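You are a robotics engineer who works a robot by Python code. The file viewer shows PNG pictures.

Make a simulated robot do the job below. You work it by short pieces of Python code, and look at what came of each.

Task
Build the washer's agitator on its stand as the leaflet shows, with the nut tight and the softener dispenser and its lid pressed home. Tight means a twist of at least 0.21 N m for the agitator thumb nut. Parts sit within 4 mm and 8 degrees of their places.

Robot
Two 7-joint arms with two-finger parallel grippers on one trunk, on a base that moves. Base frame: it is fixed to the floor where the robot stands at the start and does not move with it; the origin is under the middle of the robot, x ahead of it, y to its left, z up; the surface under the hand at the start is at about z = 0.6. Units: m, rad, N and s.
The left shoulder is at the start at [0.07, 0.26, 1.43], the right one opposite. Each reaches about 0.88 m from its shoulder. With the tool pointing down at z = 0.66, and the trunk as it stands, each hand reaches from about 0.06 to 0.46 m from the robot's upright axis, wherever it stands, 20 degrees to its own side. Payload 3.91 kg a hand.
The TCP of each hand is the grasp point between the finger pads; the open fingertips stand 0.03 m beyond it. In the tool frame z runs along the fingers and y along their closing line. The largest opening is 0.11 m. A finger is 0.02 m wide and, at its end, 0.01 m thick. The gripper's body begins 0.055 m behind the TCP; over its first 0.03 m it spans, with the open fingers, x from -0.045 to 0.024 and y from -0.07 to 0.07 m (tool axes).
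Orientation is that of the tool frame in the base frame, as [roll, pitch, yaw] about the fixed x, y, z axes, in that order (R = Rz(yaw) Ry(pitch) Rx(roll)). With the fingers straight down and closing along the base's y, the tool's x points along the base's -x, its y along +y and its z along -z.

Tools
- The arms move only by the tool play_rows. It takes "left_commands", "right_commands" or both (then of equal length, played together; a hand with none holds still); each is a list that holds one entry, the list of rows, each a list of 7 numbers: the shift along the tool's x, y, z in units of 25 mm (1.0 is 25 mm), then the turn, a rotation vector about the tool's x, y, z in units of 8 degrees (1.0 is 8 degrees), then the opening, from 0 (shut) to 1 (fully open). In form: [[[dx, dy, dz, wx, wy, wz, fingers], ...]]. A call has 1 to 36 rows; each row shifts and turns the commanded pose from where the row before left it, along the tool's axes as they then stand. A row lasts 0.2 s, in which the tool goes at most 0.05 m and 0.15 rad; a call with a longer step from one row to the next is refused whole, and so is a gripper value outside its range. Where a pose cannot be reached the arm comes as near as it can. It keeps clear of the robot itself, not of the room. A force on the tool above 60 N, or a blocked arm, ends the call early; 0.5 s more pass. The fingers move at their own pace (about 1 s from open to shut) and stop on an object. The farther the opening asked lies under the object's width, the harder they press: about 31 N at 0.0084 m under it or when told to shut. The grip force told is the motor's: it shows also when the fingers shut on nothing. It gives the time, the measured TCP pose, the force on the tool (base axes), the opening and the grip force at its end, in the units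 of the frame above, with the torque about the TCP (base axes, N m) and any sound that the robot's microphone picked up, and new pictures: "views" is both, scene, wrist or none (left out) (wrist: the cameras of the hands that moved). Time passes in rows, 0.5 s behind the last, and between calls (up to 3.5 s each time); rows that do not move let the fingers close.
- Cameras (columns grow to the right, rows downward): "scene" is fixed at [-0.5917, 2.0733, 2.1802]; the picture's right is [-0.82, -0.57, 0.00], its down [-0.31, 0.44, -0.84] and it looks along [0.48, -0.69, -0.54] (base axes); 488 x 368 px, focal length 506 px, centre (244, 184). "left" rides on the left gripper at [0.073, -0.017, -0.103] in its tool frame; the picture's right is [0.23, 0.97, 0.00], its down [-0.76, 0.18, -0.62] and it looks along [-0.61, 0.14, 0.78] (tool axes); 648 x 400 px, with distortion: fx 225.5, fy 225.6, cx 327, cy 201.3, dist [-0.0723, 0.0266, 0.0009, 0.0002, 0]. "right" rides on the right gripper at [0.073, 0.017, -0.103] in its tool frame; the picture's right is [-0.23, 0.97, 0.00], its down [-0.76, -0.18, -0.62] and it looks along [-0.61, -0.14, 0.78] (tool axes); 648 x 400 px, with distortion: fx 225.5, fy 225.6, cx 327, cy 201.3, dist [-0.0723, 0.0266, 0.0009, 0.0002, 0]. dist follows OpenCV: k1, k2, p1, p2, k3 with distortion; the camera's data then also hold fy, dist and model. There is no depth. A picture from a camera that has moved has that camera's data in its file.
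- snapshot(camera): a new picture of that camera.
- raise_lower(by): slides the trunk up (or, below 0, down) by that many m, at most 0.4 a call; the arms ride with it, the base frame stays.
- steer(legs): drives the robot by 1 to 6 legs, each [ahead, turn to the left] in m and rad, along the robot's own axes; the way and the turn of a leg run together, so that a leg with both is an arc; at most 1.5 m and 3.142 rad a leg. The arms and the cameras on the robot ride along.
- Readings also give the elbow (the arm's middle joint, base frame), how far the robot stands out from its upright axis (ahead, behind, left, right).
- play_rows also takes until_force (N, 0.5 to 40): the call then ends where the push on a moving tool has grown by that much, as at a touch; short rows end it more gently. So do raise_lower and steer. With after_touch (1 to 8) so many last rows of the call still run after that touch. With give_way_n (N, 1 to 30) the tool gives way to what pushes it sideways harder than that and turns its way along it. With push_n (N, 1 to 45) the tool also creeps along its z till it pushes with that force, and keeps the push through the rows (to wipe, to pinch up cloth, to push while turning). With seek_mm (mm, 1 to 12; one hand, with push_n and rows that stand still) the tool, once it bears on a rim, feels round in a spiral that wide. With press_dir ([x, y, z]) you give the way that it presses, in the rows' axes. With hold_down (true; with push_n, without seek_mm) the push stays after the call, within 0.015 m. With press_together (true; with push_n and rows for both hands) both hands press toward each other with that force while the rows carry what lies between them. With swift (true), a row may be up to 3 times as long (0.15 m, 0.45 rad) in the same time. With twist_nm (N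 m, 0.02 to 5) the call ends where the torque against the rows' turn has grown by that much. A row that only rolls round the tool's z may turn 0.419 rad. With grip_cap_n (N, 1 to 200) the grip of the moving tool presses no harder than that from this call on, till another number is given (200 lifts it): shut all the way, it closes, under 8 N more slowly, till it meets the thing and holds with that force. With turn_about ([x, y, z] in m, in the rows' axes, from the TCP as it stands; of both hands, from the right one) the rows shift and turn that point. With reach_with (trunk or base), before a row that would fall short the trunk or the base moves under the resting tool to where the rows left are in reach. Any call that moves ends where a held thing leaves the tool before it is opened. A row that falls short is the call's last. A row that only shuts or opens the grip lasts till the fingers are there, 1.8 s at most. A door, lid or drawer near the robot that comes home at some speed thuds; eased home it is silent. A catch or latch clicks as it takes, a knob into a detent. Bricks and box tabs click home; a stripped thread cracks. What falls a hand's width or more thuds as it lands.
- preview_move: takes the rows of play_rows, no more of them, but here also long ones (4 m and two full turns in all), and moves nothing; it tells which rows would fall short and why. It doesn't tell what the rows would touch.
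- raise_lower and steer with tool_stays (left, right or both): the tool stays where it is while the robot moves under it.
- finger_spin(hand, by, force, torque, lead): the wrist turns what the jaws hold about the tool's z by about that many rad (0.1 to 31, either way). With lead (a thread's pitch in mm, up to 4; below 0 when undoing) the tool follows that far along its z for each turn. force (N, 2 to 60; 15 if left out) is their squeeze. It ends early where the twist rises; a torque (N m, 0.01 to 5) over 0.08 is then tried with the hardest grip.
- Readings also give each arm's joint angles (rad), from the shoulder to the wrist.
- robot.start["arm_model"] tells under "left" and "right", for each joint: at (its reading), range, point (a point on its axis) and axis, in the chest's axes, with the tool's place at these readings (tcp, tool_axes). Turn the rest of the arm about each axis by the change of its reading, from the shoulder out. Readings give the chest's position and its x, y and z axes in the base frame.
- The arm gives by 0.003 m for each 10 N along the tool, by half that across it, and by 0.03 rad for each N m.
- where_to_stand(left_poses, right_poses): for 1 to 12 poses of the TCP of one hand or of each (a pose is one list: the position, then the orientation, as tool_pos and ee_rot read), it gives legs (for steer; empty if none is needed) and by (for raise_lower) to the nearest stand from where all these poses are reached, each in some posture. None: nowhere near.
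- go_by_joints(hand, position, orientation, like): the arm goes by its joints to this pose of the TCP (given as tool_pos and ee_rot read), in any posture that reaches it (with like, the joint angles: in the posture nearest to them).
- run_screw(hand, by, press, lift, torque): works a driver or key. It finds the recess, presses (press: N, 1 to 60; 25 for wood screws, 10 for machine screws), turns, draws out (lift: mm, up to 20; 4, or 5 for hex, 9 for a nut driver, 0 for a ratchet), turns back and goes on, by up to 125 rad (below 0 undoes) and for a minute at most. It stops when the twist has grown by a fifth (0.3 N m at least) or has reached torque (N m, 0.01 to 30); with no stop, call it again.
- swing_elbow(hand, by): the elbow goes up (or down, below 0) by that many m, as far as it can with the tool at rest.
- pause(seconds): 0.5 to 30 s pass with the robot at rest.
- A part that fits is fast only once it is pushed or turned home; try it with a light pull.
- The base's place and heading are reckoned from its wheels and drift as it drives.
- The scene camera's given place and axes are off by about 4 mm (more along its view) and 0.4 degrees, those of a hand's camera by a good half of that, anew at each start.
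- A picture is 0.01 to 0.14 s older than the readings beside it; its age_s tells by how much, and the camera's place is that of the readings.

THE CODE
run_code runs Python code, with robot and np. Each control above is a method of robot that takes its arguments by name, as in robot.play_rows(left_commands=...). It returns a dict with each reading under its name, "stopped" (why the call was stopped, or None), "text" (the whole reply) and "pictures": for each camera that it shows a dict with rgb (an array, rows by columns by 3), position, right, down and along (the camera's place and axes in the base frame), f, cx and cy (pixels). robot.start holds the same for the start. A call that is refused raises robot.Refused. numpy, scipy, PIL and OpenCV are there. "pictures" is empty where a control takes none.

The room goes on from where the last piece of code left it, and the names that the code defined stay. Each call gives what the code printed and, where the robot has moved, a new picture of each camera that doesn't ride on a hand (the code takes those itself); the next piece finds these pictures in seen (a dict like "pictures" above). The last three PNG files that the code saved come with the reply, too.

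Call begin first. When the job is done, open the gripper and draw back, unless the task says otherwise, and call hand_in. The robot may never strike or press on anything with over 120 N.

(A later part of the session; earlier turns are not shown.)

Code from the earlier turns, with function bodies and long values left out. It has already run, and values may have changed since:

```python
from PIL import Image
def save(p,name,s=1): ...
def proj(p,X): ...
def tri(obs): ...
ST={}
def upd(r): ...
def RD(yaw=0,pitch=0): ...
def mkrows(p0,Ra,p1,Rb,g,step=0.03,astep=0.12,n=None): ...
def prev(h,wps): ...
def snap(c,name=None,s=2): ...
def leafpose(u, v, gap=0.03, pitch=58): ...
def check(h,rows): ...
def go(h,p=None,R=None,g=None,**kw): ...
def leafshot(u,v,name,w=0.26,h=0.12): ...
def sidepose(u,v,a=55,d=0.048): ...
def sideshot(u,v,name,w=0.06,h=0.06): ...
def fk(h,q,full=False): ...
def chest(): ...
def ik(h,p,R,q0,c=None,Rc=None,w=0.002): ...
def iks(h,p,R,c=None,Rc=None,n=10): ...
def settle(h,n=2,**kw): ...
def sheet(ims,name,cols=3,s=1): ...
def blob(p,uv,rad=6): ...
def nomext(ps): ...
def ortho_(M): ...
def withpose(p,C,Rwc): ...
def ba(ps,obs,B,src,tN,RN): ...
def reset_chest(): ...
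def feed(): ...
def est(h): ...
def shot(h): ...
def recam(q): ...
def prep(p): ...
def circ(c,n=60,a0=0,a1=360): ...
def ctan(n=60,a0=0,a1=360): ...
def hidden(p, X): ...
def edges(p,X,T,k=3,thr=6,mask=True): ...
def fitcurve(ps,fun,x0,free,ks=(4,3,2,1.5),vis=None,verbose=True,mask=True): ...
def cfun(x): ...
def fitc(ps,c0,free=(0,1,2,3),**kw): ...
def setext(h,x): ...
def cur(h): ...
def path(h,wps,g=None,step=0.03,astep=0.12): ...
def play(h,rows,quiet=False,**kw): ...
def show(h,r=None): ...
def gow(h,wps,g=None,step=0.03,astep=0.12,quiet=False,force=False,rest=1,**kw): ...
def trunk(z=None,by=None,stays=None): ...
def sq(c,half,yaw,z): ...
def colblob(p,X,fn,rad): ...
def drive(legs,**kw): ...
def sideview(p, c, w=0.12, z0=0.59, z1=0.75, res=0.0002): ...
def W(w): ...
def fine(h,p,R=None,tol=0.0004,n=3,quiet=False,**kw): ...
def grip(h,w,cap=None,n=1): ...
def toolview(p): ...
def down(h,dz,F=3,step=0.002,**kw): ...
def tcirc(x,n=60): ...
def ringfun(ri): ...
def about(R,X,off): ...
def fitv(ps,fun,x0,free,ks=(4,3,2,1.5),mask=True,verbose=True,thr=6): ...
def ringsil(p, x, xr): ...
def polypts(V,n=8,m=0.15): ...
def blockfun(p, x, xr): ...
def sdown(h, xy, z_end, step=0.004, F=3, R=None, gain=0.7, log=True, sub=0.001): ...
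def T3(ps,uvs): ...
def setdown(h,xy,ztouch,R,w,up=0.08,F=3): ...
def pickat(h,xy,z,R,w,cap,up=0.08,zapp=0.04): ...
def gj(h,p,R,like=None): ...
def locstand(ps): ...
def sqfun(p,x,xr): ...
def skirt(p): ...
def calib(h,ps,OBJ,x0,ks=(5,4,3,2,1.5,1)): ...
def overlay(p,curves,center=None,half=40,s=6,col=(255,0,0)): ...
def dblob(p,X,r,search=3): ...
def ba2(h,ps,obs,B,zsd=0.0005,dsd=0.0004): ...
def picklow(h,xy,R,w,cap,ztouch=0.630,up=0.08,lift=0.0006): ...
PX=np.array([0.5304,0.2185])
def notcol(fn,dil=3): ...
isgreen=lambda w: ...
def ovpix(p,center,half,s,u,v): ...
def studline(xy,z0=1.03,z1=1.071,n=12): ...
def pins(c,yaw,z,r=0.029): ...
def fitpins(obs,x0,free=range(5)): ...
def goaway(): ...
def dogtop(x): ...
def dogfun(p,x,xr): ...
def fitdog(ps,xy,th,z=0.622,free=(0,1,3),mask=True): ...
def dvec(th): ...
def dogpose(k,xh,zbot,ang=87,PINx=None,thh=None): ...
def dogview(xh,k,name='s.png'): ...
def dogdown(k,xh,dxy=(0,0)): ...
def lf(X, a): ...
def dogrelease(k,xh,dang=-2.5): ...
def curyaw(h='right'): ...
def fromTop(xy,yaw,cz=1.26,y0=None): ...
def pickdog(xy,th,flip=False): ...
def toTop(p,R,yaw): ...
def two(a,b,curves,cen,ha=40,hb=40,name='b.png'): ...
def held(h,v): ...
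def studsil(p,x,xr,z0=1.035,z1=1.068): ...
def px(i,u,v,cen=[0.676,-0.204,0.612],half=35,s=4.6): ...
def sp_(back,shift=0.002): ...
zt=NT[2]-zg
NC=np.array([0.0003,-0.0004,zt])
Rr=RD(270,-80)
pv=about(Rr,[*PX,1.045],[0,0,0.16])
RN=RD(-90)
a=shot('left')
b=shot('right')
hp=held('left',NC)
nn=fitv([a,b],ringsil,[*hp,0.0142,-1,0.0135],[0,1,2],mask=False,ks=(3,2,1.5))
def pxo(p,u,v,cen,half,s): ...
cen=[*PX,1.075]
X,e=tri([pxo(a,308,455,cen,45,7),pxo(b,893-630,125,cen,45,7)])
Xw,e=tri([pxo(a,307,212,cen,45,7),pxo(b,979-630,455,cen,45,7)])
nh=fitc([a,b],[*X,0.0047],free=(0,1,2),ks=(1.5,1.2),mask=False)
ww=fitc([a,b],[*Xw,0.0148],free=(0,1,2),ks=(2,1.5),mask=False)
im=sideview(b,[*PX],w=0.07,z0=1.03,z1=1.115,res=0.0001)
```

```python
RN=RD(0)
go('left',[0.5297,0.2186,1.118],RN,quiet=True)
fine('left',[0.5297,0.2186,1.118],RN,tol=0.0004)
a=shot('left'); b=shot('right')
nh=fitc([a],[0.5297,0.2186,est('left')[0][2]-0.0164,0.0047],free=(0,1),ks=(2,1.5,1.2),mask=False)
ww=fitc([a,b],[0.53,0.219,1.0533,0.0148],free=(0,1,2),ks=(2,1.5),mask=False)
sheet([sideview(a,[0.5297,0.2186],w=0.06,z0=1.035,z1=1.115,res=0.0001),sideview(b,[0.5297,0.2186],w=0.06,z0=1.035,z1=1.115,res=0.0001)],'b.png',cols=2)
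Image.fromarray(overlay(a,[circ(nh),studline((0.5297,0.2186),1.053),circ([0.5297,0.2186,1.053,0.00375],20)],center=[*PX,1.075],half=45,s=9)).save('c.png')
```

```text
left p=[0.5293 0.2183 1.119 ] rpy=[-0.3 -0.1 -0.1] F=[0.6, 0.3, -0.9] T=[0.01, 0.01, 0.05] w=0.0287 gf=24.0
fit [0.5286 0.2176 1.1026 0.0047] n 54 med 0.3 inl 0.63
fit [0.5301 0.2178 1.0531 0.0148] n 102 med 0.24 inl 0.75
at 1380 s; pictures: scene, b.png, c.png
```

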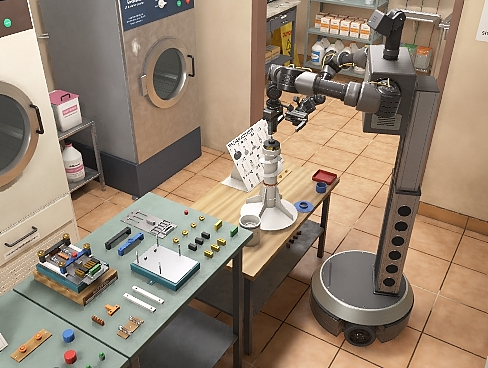

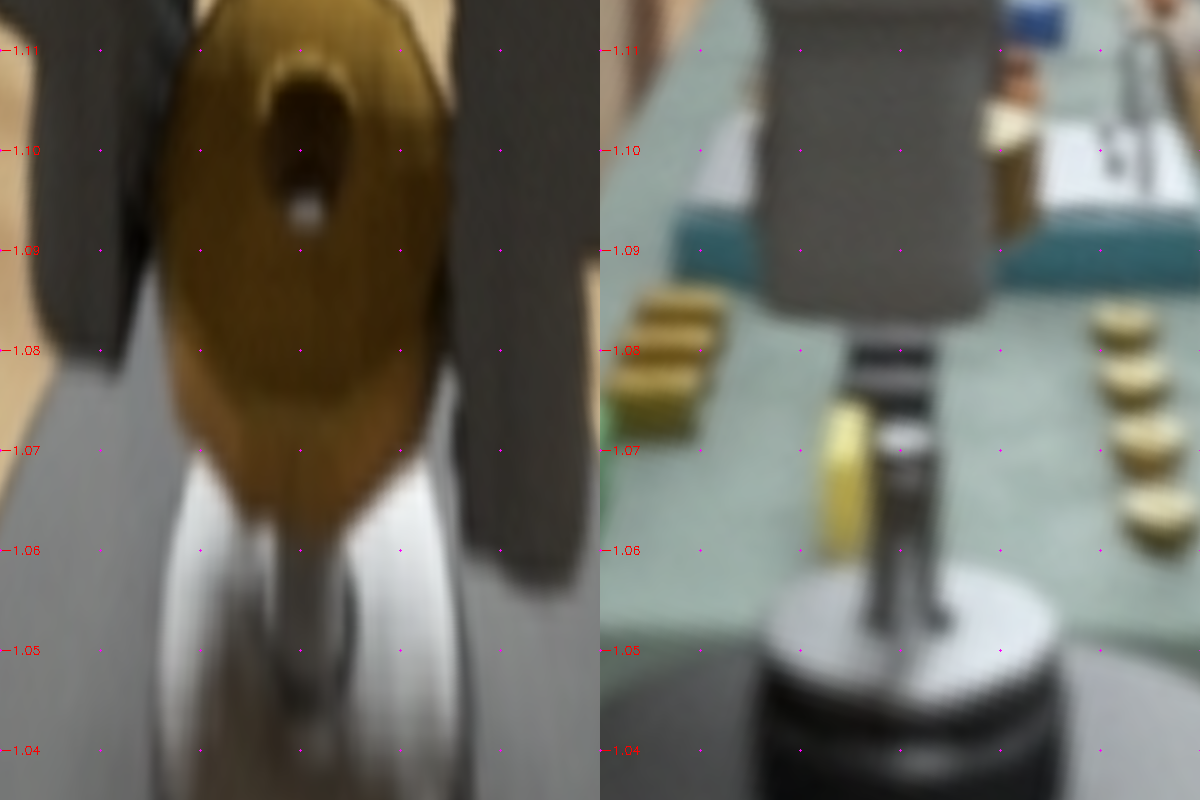

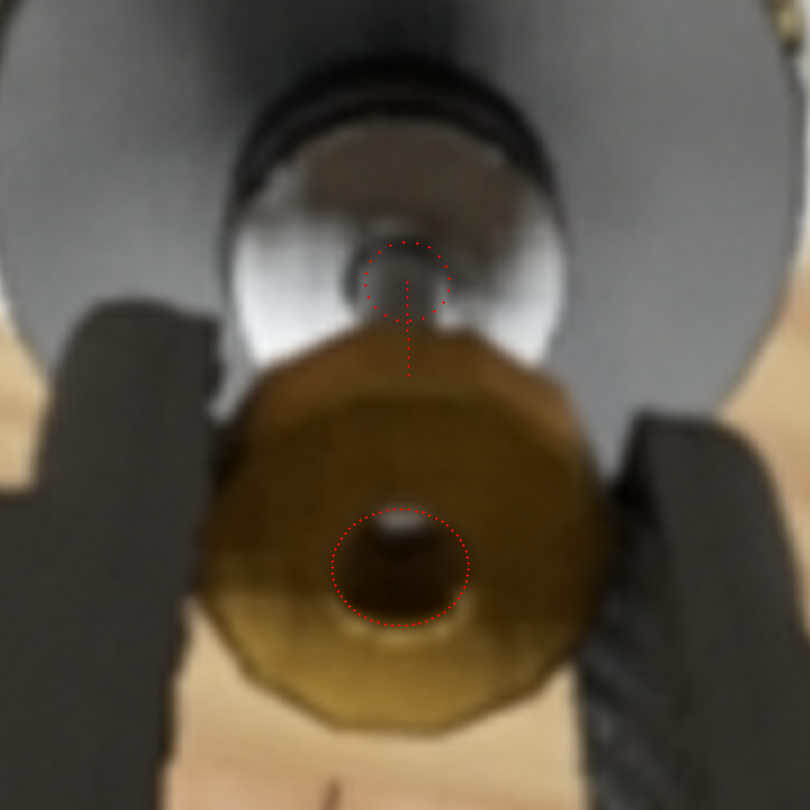

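```python
tg=(0.5298,0.2183)
fine('left',[*tg,1.107],RN,tol=0.0004)
r=sdown('left',tg,1.088,step=0.0015,F=2.0,R=RN,sub=0.0006)
a=shot('left'); b=shot('right')
def nutview(a,b,name='b.png'):
    sheet([overlay(a,[studline((0.53,0.218),1.053)],center=[*PX,1.07],half=40,s=8.75),sideview(b,[0.53,0.218],w=0.06,z0=1.035,z1=1.105,res=0.0001)],name,cols=2)
nutview(a,b)
```

```text
left p=[0.5296 0.2191 1.1069] rpy=[ 0.1  0.2 -0. ] F=[-0.7, 0.0, -0.7] T=[0.02, -0.01, 0.0] w=0.0287 gf=24.1
[  -0.3    0.3 1105. ] [   0.4   -0.8 1104.4] [  -0.4   -0.2 1102.2] [   0.5    0.5 1101.7] [   0.2   -0.6 1100.7] [   0.3   -0.  1098.1] [  -1.    -0.2 1097.1] [   0.1   -1.  1095.3] [   0.1   -0.1 1093.8] [  -0.3   -0.2 1092.3] [  -0.2    0.2 1090.6] [  -0.5    0.9 1088.8] [   0.2    1.1 1089.2] left p=[0.5307 0.2179 1.0887] rpy=[ 0.1  0.  -0.3] F=[0.5, 0.3, -0.1] T=[0.08, 0.0, 0.0] w=0.0291 gf=23.3 STOP:stopped in row 3 (left hand): the force on the tool changed by as much as was asked; the commanded pose now lies on the row's line, as far along as the tool got | stopped in row 3 (left hand): the force on the tool changed by as much as was asked; the commanded pose now lies on the row's line, as far along as the tool got
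[   0.9   -0.4 1088.7] 
left p=[0.5307 0.2179 1.0887] rpy=[ 0.1  0.  -0.3] F=[0.5, 0.3, -0.1] T=[0.08, 0.0, 0.0] w=0.0291 gf=23.3
at 1397 s; pictures: scene, b.png
```

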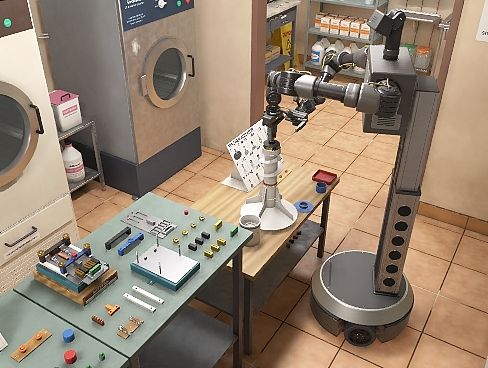

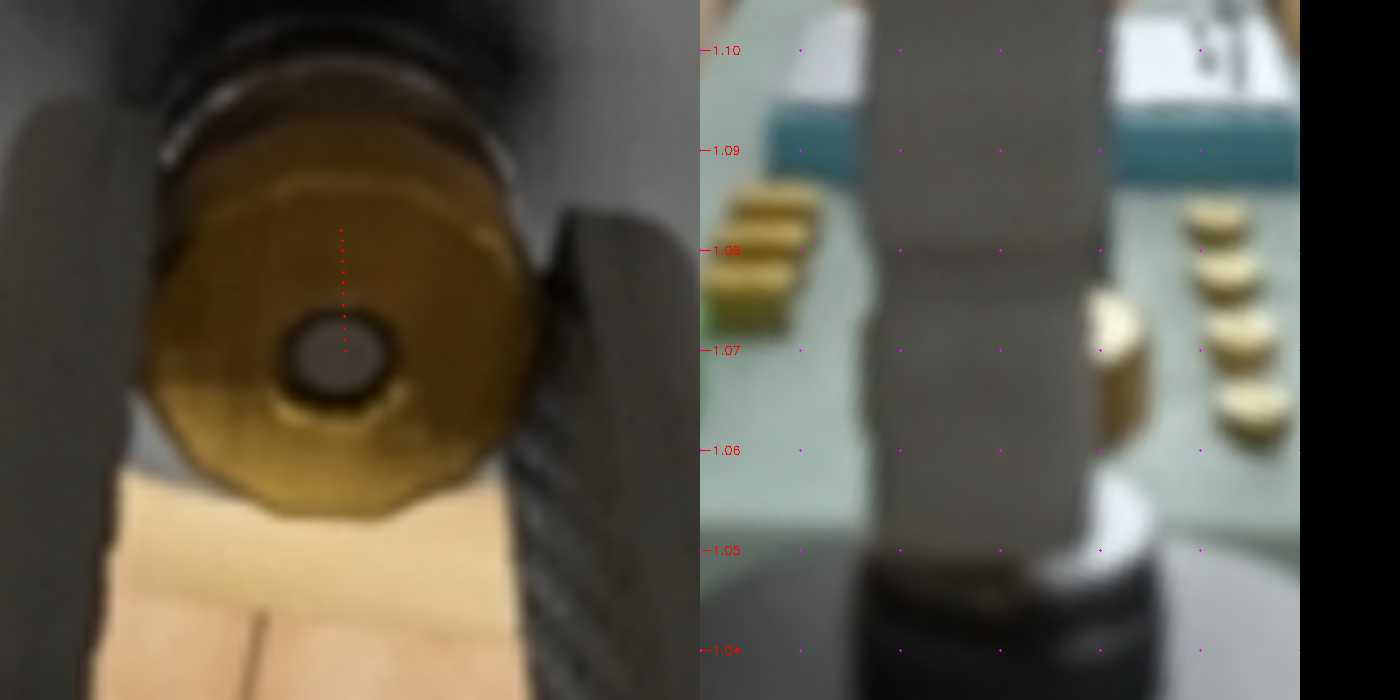

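```python
def turnrows(deg,per=6.0,g=0.0):
    n=int(np.ceil(abs(deg)/per)); return [[0,0,0,0,0,deg/n/8,g]]*n
r=play('left',[[0,0,0,0,0,0,0]]*3+turnrows(90),push_n=4,twist_nm=0.15)
print(r['text'])
a=shot('left'); b=shot('right'); nutview(a,b)
```

```text
left p=[0.5298 0.2187 1.0881] rpy=[ -0.1   0.  -90.1] F=[0.4, 0.7, 3.7] T=[-0.04, -0.03, 0.03] w=0.0271 gf=24.7
time_s: 1400.7
left_tool_pos: [0.5296, 0.2197, 1.0896]
left_ee_rot: [-3.14, 0.0, 1.569]
left_ft_force: [0.4, 0.7, 3.7]
left_torque: [-0.04, -0.03, 0.03]
left_grip_width: 0.0271
left_finger_force: 24.7
left_joint angles: [1.775, -0.131, -2.155, 1.372, -1.005, 0.316, 1.1]
left_elbow: [0.3586, 0.351, 1.4647]
right_tool_pos: [0.5307, 0.0611, 1.0724]
right_ee_rot: [-3.139, -1.4, 1.57]
right_ft_force: [0.4, -0.7, 0.1]
right_torque: [0.02, -0.01, 0.02]
right_grip_width: 0.1099
right_finger_force: 0.0
right_joint angles: [1.073, 0.939, -2.007, 1.934, 0.436, 0.155, -2.164]
right_elbow: [0.527, -0.3808, 1.2744]
left joints allow a turn about the tool's z of: [4.363, -2.094]
trunk travel left (down, up): [-0.913, 0.027]
robot x, y, heading: [0.0404, 0.0014, 0.433]
stands out: [0.597, 0.284, 0.324, 0.628]
chest position: [0.0403, -0.0014, 1.402]
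chest axes: [[0.9076, 0.4198, 0.0002], [-0.4198, 0.9076, 0.0002], [0.0, -0.0003, 1.0]]
at 1401 s; pictures: scene, b.png
```

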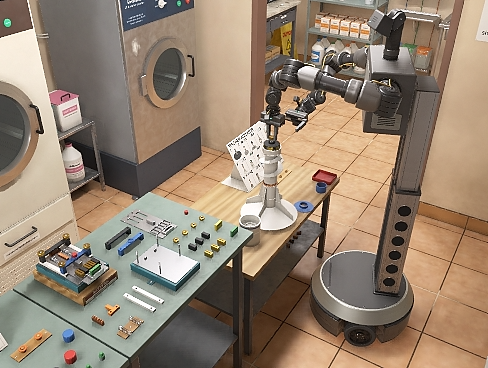

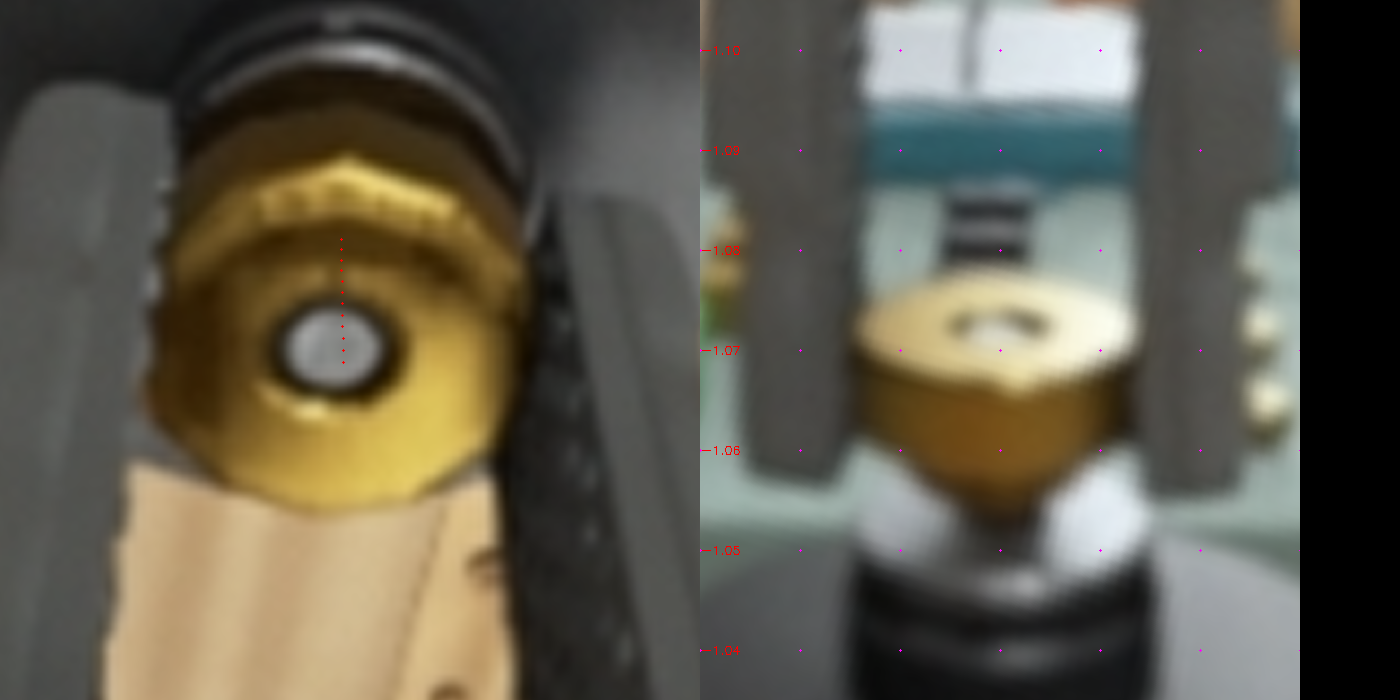

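```python
def nutz(b):
    x=fitc([b],[0.53,0.218,NZ[-1],0.0048],free=(0,2),ks=(2,1.5,1.2),mask=False,verbose=False); NZ.append(x[2]); return x
NZ=[1.072]; print(nutz(b))
print(check('left',turnrows(180,per=8)))
r=play('left',turnrows(180),push_n=4,twist_nm=0.15)
print([l for l in r['text'].split('\n') if 'allow' in l or 'sound' in l or 'heard' in l])
a=shot('left'); b=shot('right'); nutview(a,b); print(nutz(b))
```

```text
[0.5297 0.218  1.0728 0.0048]
(True, 'every row is in reach')
left p=[0.5301 0.2174 1.0873] rpy=[ 0.1 -0.1 89.8] F=[0.9, 0.5, 3.0] T=[0.07, -0.03, 0.01] w=0.0271 gf=24.5
["left joints allow a turn about the tool's z of: [1.222, -5.236]"]
[0.5298 0.218  1.0725 0.0048]
at 1407 s; pictures: scene, b.png
```

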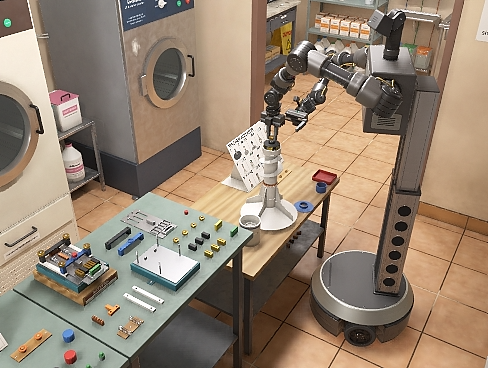

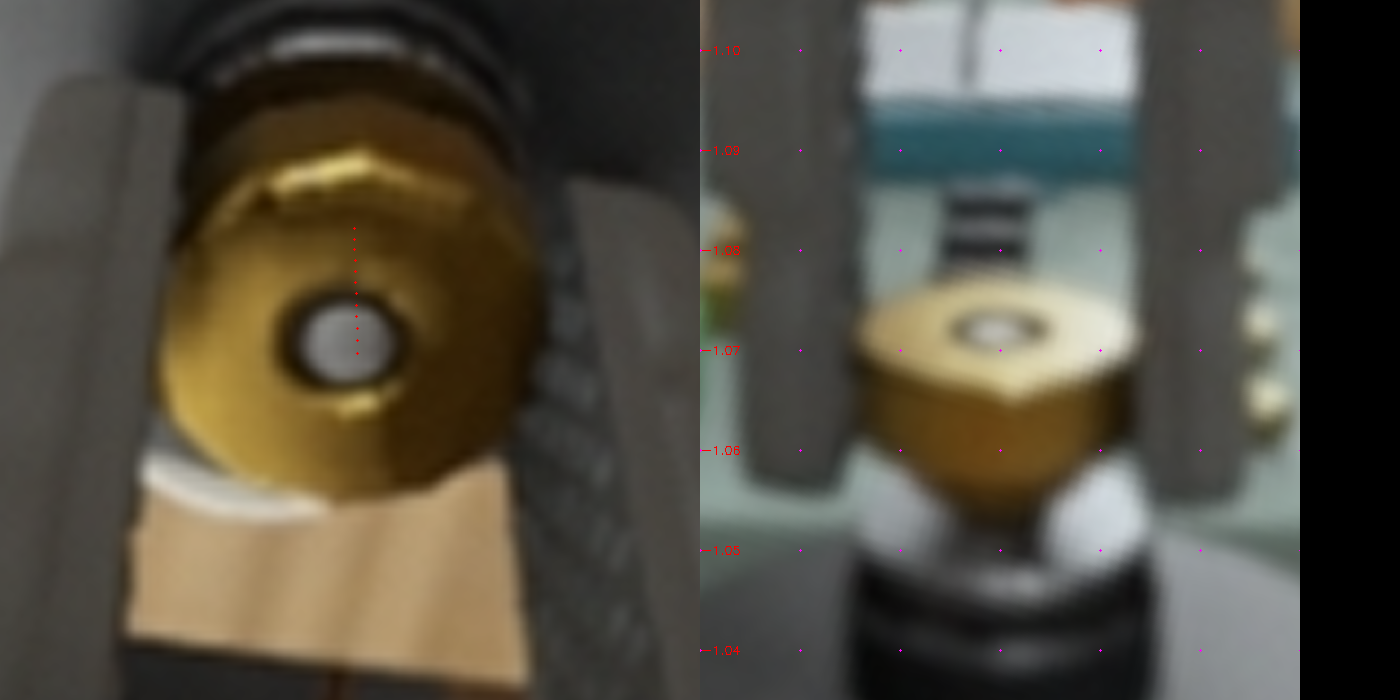

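```python
def back(deg=270):
    grip('left',0.038); z=est('left')[0][2]; y=np.degrees(np.arctan2(*(-est('left')[1][:2,0])[::-1]))
    n=int(np.ceil(deg/20))
    play('left',[[0,0,0,0,0,-deg/n/8,W(0.038)]]*n+[[0,0,0,0,0,0,W(0.038)]],quiet=True)
    fine('left',[0.5299,0.2182,z],RD(round((y+deg)/1)),tol=0.0005,quiet=True)
    grip('left',0,cap=25)
def stroke(deg=270,tw=0.15,per=6.0):
    r=play('left',turnrows(deg,per=per)[:36],push_n=4,twist_nm=tw)
    ex=[l for l in r['text'].split('\n') if 'sound' in l or 'heard' in l]
    if ex: print(ex)
    return r
for i in range(2):
    back(270); r=stroke(270,per=7.5)
    b=shot('right'); print(nutz(b))
    if r['stopped']: break
a=shot('left'); nutview(a,b)
```

```text
left p=[0.5298 0.2178 1.0862] rpy=[ 0.  -0.1 89.8] F=[0.8, 0.2, 0.7] T=[0.03, 0.01, -0.01] w=0.0381 gf=0.2
left p=[0.5303 0.2186 1.086 ] rpy=[ 0.   0.2 -0.2] F=[0.3, -0.7, 1.0] T=[0.01, 0.05, 0.01] w=0.0270 gf=24.6
left p=[0.5304 0.2189 1.0846] rpy=[ 0.   0.  90.1] F=[-0.4, 0.2, 5.0] T=[-0.01, 0.02, 0.01] w=0.0270 gf=24.6
[0.5297 0.218  1.073  0.0048]
left p=[0.531  0.2178 1.0849] rpy=[ 0.   0.  90.1] F=[0.7, -0.5, -0.2] T=[0.01, 0.02, 0.01] w=0.0384 gf=0.0
left p=[0.5299 0.2189 1.0834] rpy=[-0.1  0.   0.1] F=[0.7, -0.1, 1.0] T=[0.02, -0.02, 0.02] w=0.0271 gf=24.0
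left p=[0.5297 0.2186 1.0828] rpy=[ 0.1  0.1 90. ] F=[-0.1, -0.4, 5.3] T=[0.0, 0.06, 0.1] w=0.0271 gf=24.2
[0.5297 0.218  1.0734 0.0048]
at 1442 s; pictures: scene, b.png
```

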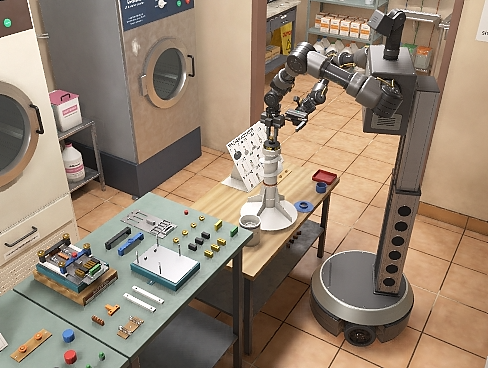

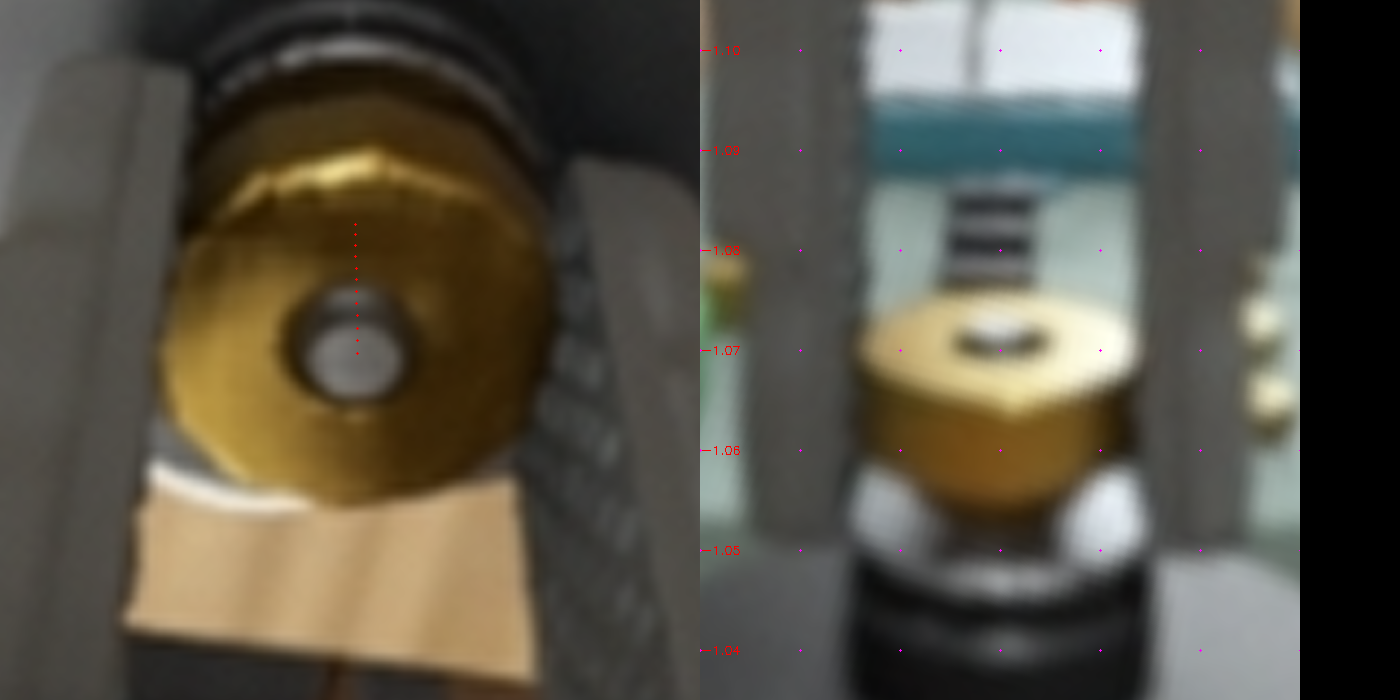

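```python
grip('left',0.040)
go('left',[0.5299,0.2182,1.112],None,step=0.008,quiet=True)
n=14; play('left',[[0,0,0,0,0,-270/n/8,W(0.04)]]*n+[[0,0,0,0,0,0,W(0.04)]])
a=shot('left'); b=shot('right'); nutview(a,b)
n_=fitc([a,b],[0.53,0.218,1.0705,0.0138],free=(0,1,2),ks=(2,1.5,1.2),mask=False)
```

```text
left p=[0.5301 0.2183 1.0827] rpy=[ 0.1  0.2 89.8] F=[-0.1, -0.9, -0.1] T=[0.0, 0.02, -0.02] w=0.0402 gf=0.0
left p=[0.5295 0.2173 1.1107] rpy=[-0.  -0.2  0.2] F=[0.2, -0.3, -0.4] T=[0.0, 0.04, -0.03] w=0.0402 gf=0.1
fit [0.5286 0.2185 1.069  0.0138] n 94 med 0.43 inl 0.54
at 1448 s; pictures: scene, b.png
```

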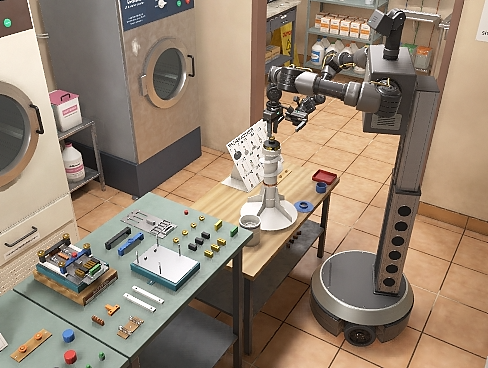

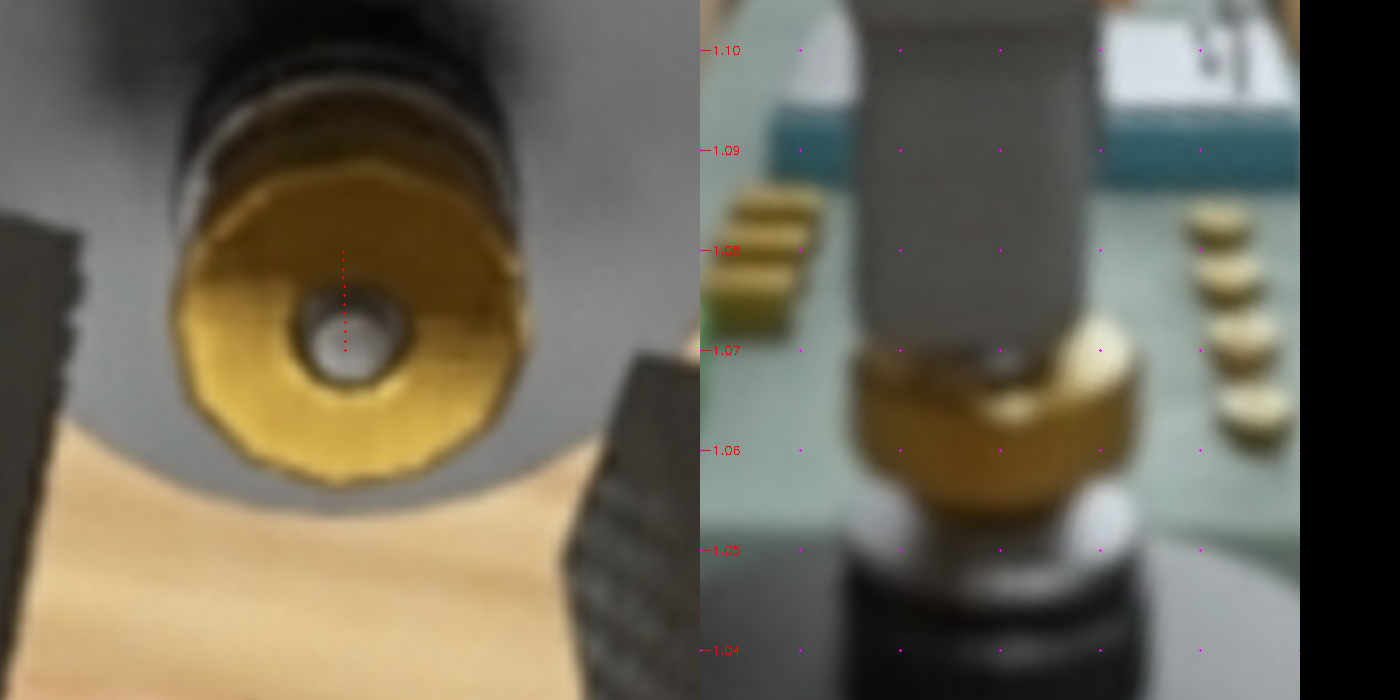

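```python
def regrip(z,yaw=0):
    fine('left',[0.5299,0.2182,z],RD(yaw),tol=0.0005,quiet=True,step=0.008); grip('left',0,cap=25)
def unwind(deg):
    grip('left',0.038); n=int(np.ceil(deg/20))
    go('left',cur('left')[0]+[0,0,0.002],None,quiet=True,rest=0)
    play('left',[[0,0,0,0,0,-deg/n/8,W(0.038)]]*n+[[0,0,0,0,0,0,W(0.038)]],quiet=True)
zs=[1.0885,1.0878,1.087]
for i,z in enumerate(zs):
    if i: unwind(270)
    regrip(z); r=stroke(270,per=7.5,tw=0.14)
    if r['stopped']: break
a=shot('left'); b=shot('right'); nutview(a,b)
```

```text
left p=[0.5312 0.2181 1.088 ] rpy=[-0.2  0.3 -0.3] F=[0.0, 1.3, 0.4] T=[-0.01, -0.04, 0.04] w=0.0271 gf=24.0
left p=[0.5307 0.2187 1.0865] rpy=[ 0.2 -0.  89.6] F=[-0.5, -0.2, 5.7] T=[-0.03, 0.09, 0.02] w=0.0271 gf=23.9
left p=[0.5307 0.2187 1.0869] rpy=[ 0.3 -0.  89.6] F=[-0.6, -0.6, -0.4] T=[0.0, 0.02, -0.01] w=0.0384 gf=0.0
left p=[0.5294 0.2186 1.0879] rpy=[ 0.   0.1 -0.2] F=[0.8, 0.1, 0.4] T=[0.02, 0.0, 0.0] w=0.0271 gf=24.4
left p=[0.529  0.2179 1.0866] rpy=[-0.  -0.  89.7] F=[1.4, 0.6, 2.8] T=[0.01, 0.02, 0.03] w=0.0270 gf=23.8
left p=[0.5288 0.218  1.0848] rpy=[-0.  -0.  89.6] F=[-0.7, 0.4, -0.8] T=[-0.06, 0.0, 0.0] w=0.0378 gf=0.1
left p=[0.5296 0.2181 1.0867] rpy=[ 0.3 -0.1  0. ] F=[-0.5, 0.5, 0.3] T=[-0.01, 0.01, 0.0] w=0.0274 gf=24.4
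left p=[0.5297 0.2179 1.0869] rpy=[  -0.1    0.1 -101.4] F=[0.5, 0.2, 0.4] T=[-0.01, 0.03, -0.03] w=0.0273 gf=23.8 STOP:stopped in row 15 (left hand): the torque grew by the amount asked; the commanded pose is now the measured one | stopped in row 15 (left hand): the torque grew by the amount asked; the commanded pose is now the measured one
at 1488 s; pictures: scene, b.png
```

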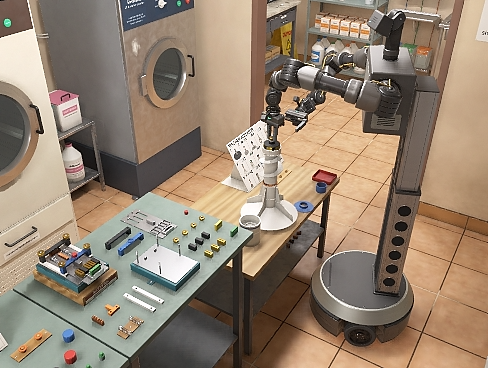

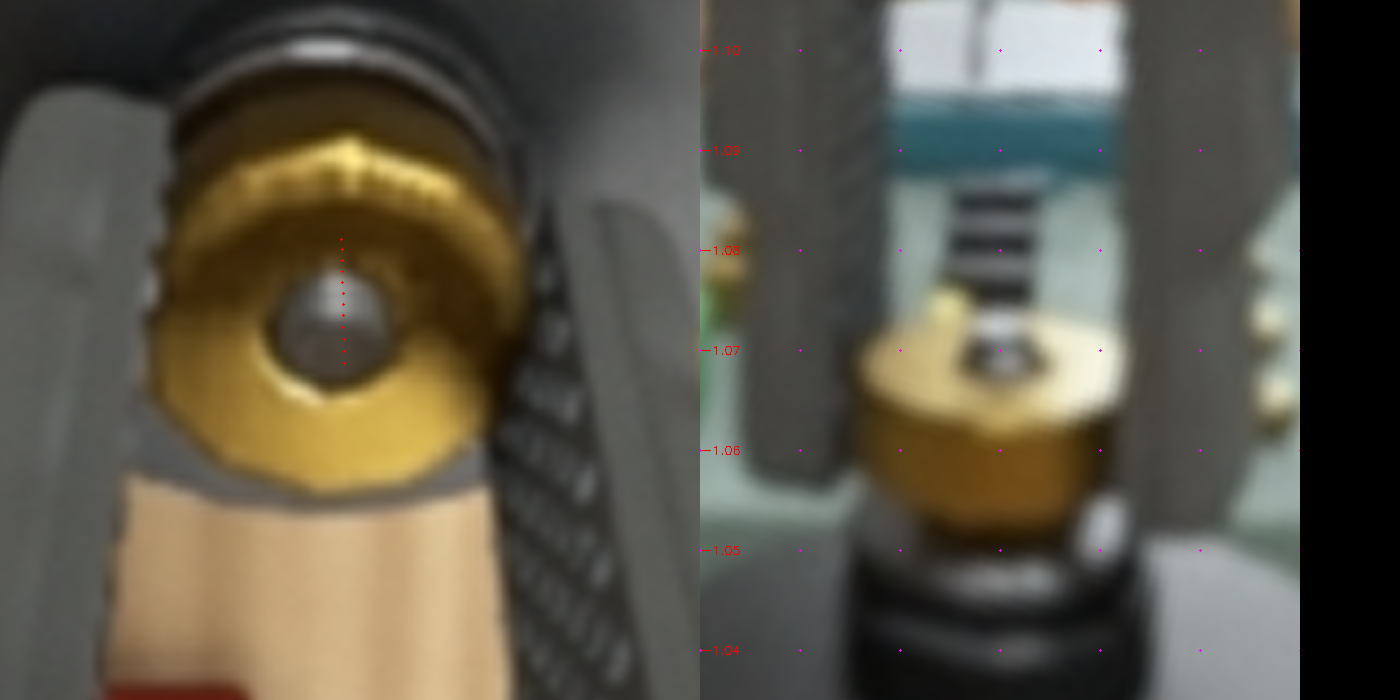

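```python
def yawof(h): return np.degrees(np.arctan2(*(-est(h)[1][:2,0])[::-1]))
def Tz(n=4):
    v=[]
    for i in range(n): upd(robot.snapshot(camera='scene')); v.append(ST['left_torque'][2])
    return v
grip('left',0,cap=200)
for i in range(14):
    r=play('left',[[0,0,0,0,0,1.5/8,0]]*2+[[0,0,0,0,0,0,0]]*2,quiet=True)
    ex=[l for l in r['text'].split('\n') if 'sound' in l or 'heard' in l]
    T=ST['left_torque'][2]
    print(round(yawof('left'),1),ST['left_torque'],ST['left_ft_force'],ST['left_grip_width'],round(est('left')[0][2],4),ex)
    if T>0.32: break
a=shot('left'); b=shot('right'); nutview(a,b)
```

```text
left p=[0.5296 0.2179 1.0863] rpy=[  -0.2    0.  -101.3] F=[-0.2, -0.3, 0.7] T=[0.01, -0.04, 0.01] w=0.0269 gf=31.0
-104.2 [0.02, 0.0, 0.01] [-1.3, 1.1, -0.5] 0.0269 1.0869 []
-107.1 [-0.1, -0.03, 0.08] [0.3, -0.3, 0.3] 0.0269 1.0865 []
-110.0 [-0.04, 0.0, 0.07] [-0.5, 0.2, 0.0] 0.0269 1.0865 []
-113.0 [-0.07, -0.02, 0.08] [0.0, -0.3, 0.3] 0.0269 1.0867 []
-116.2 [0.02, 0.0, 0.1] [0.2, 0.0, 0.0] 0.0269 1.0868 []
-119.0 [0.0, -0.06, 0.11] [0.2, 0.4, -0.2] 0.0269 1.0866 []
-122.1 [0.02, 0.02, 0.09] [-0.3, -0.5, 0.9] 0.0269 1.0863 []
-125.1 [-0.02, 0.02, 0.07] [-0.2, 0.5, -0.1] 0.0269 1.0858 []
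-127.9 [0.02, 0.06, 0.1] [-0.4, 0.6, 0.0] 0.0269 1.0861 []
-131.2 [-0.02, 0.0, 0.1] [0.6, 1.1, 0.4] 0.0269 1.0866 []
-134.0 [-0.01, -0.03, 0.13] [0.8, 0.4, 0.1] 0.0269 1.0869 []
-137.0 [0.01, -0.03, 0.12] [0.8, 1.2, 0.8] 0.0269 1.0863 []
-140.1 [0.01, 0.02, 0.11] [-0.2, 0.3, -0.7] 0.0269 1.0865 []
-143.1 [0.01, -0.01, 0.12] [0.0, -0.2, 0.6] 0.0269 1.0869 []
at 1502 s; pictures: scene, b.png
```

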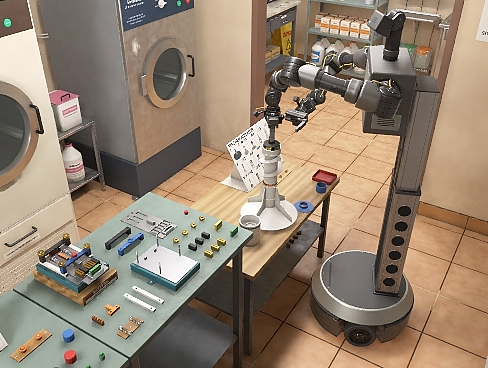

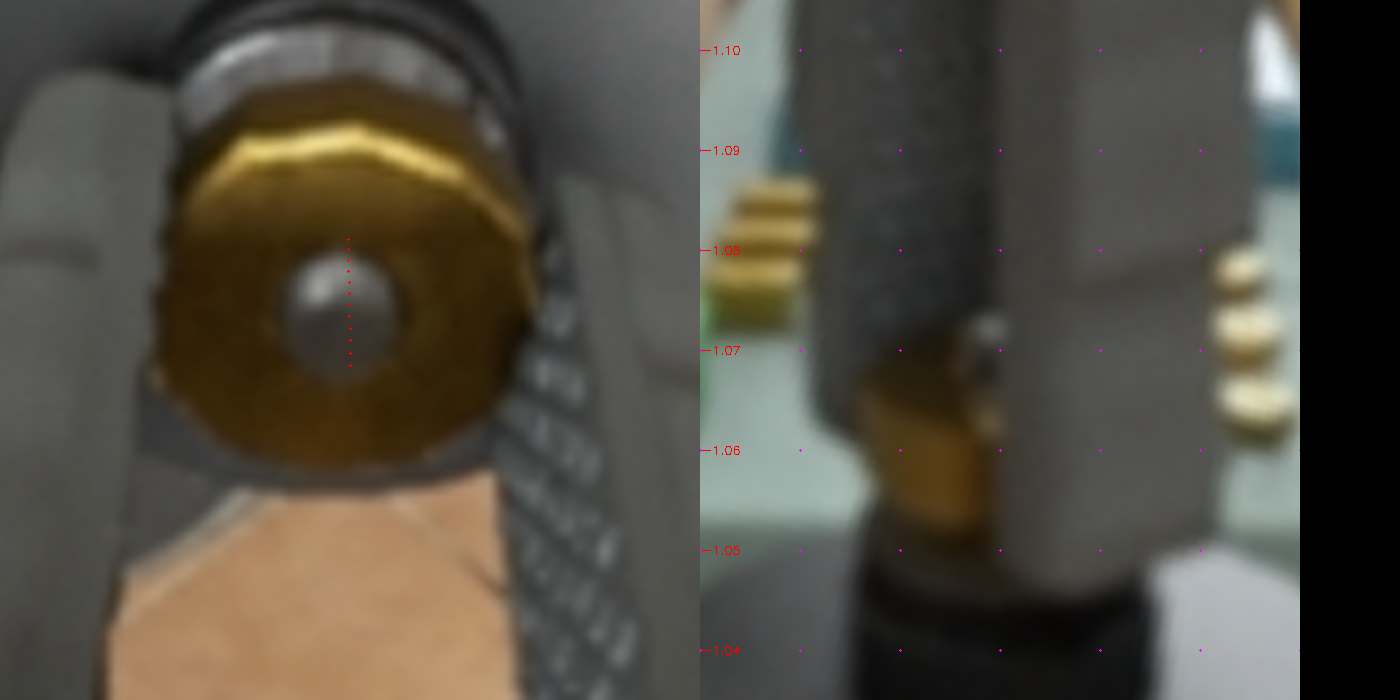

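```python
s=robot.snapshot(camera='scene')['pictures']['scene']
def vanes(yaw,r0=0.04,r1=0.14,z=0.66): return np.array([[PX[0]+r*np.cos(np.radians(yaw+90*k)),PX[1]+r*np.sin(np.radians(yaw+90*k)),z] for k in range(4) for r in np.linspace(r0,r1,8)])
old=np.array(Image.open('c.png')) if False else None
sheet([overlay(s,[vanes(3)],center=[*PX,0.66],half=45,s=7),overlay(b,[studline(PX)],center=[*PX,0.97],half=110,s=2.86)],'b.png',cols=2); save(b,'a.png',2)
```

```text
at 1502 s; pictures: b.png, a.png
```

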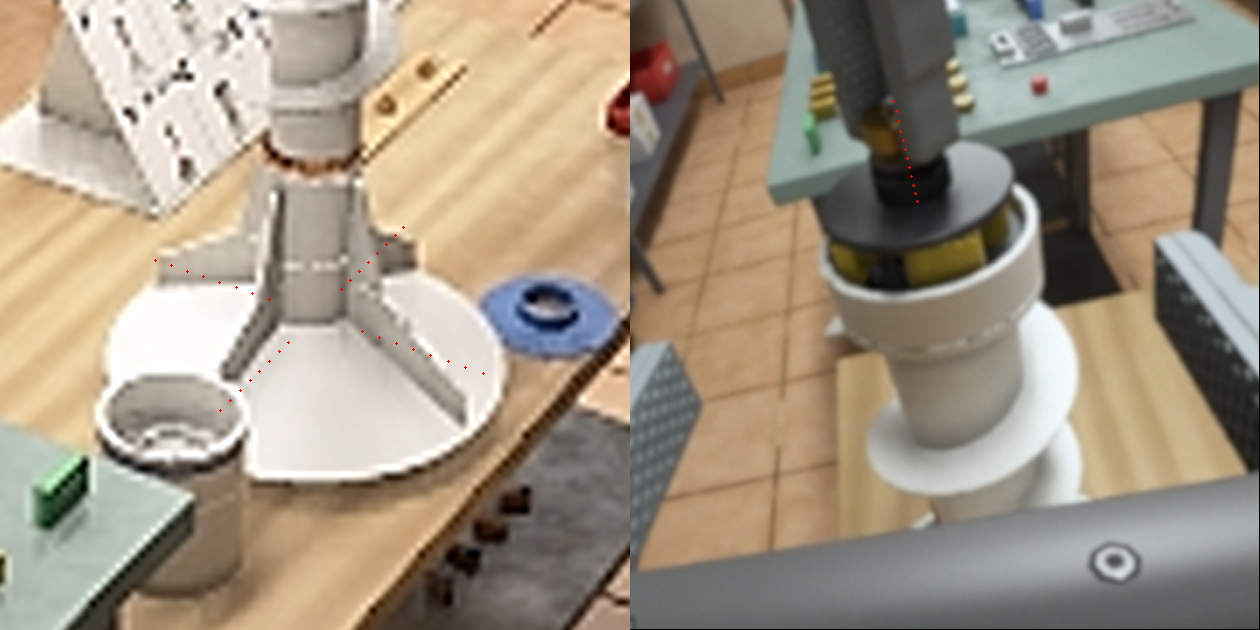

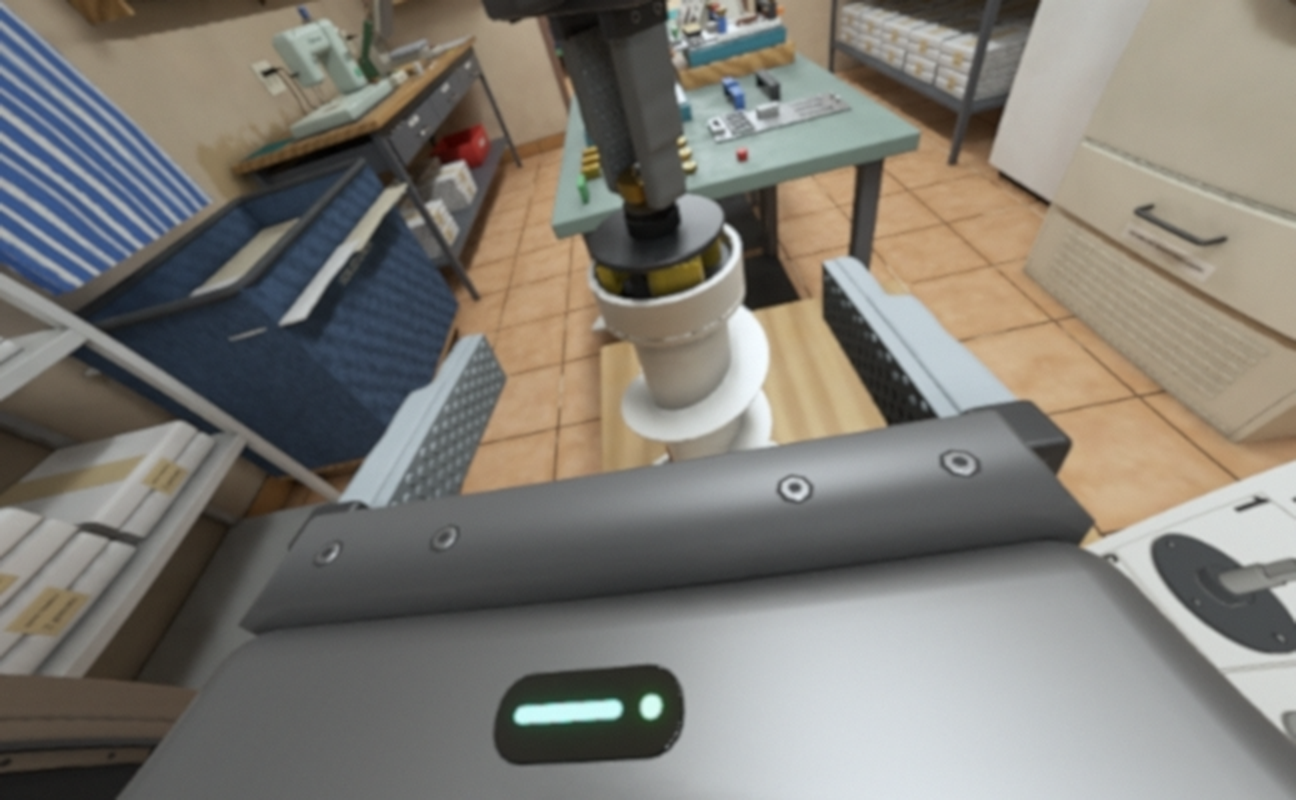

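```python
def tstep(n,lim=0.32):
    for i in range(n):
        r=play('left',[[0,0,0,0,0,1.5/8,0]]*2+[[0,0,0,0,0,0,0]]*2,quiet=True)
        ex=[l for l in r['text'].split('\n') if 'sound' in l or 'heard' in l]
        T=ST['left_torque'][2]
        print(round(yawof('left'),1),ST['left_torque'],ST['left_ft_force'],ST['left_grip_width'],round(est('left')[0][2],4),ex)
        if T>lim: break
s0=s; b0=b
tstep(4)
s=robot.snapshot(camera='scene')['pictures']['scene']; b=shot('right')
sheet([overlay(q,[vanes(-10)],center=[*PX,0.66],half=45,s=7) for q in (s0,s)]+[overlay(q,[studline(PX)],center=[*PX,1.01],half=50,s=6.3) for q in (b0,b)],'b.png',cols=2)
```

```text
-146.1 [-0.02, 0.0, 0.12] [-1.4, 0.0, 0.6] 0.0269 1.086 []
-148.8 [0.0, 0.01, 0.1] [-0.5, 0.6, -0.1] 0.0269 1.0858 []
-151.9 [-0.04, 0.05, 0.15] [0.4, -0.2, -0.5] 0.0269 1.0864 []
-154.9 [0.05, 0.02, 0.15] [-0.2, 0.3, 0.1] 0.0269 1.0867 []
at 1506 s; pictures: scene, b.png
```

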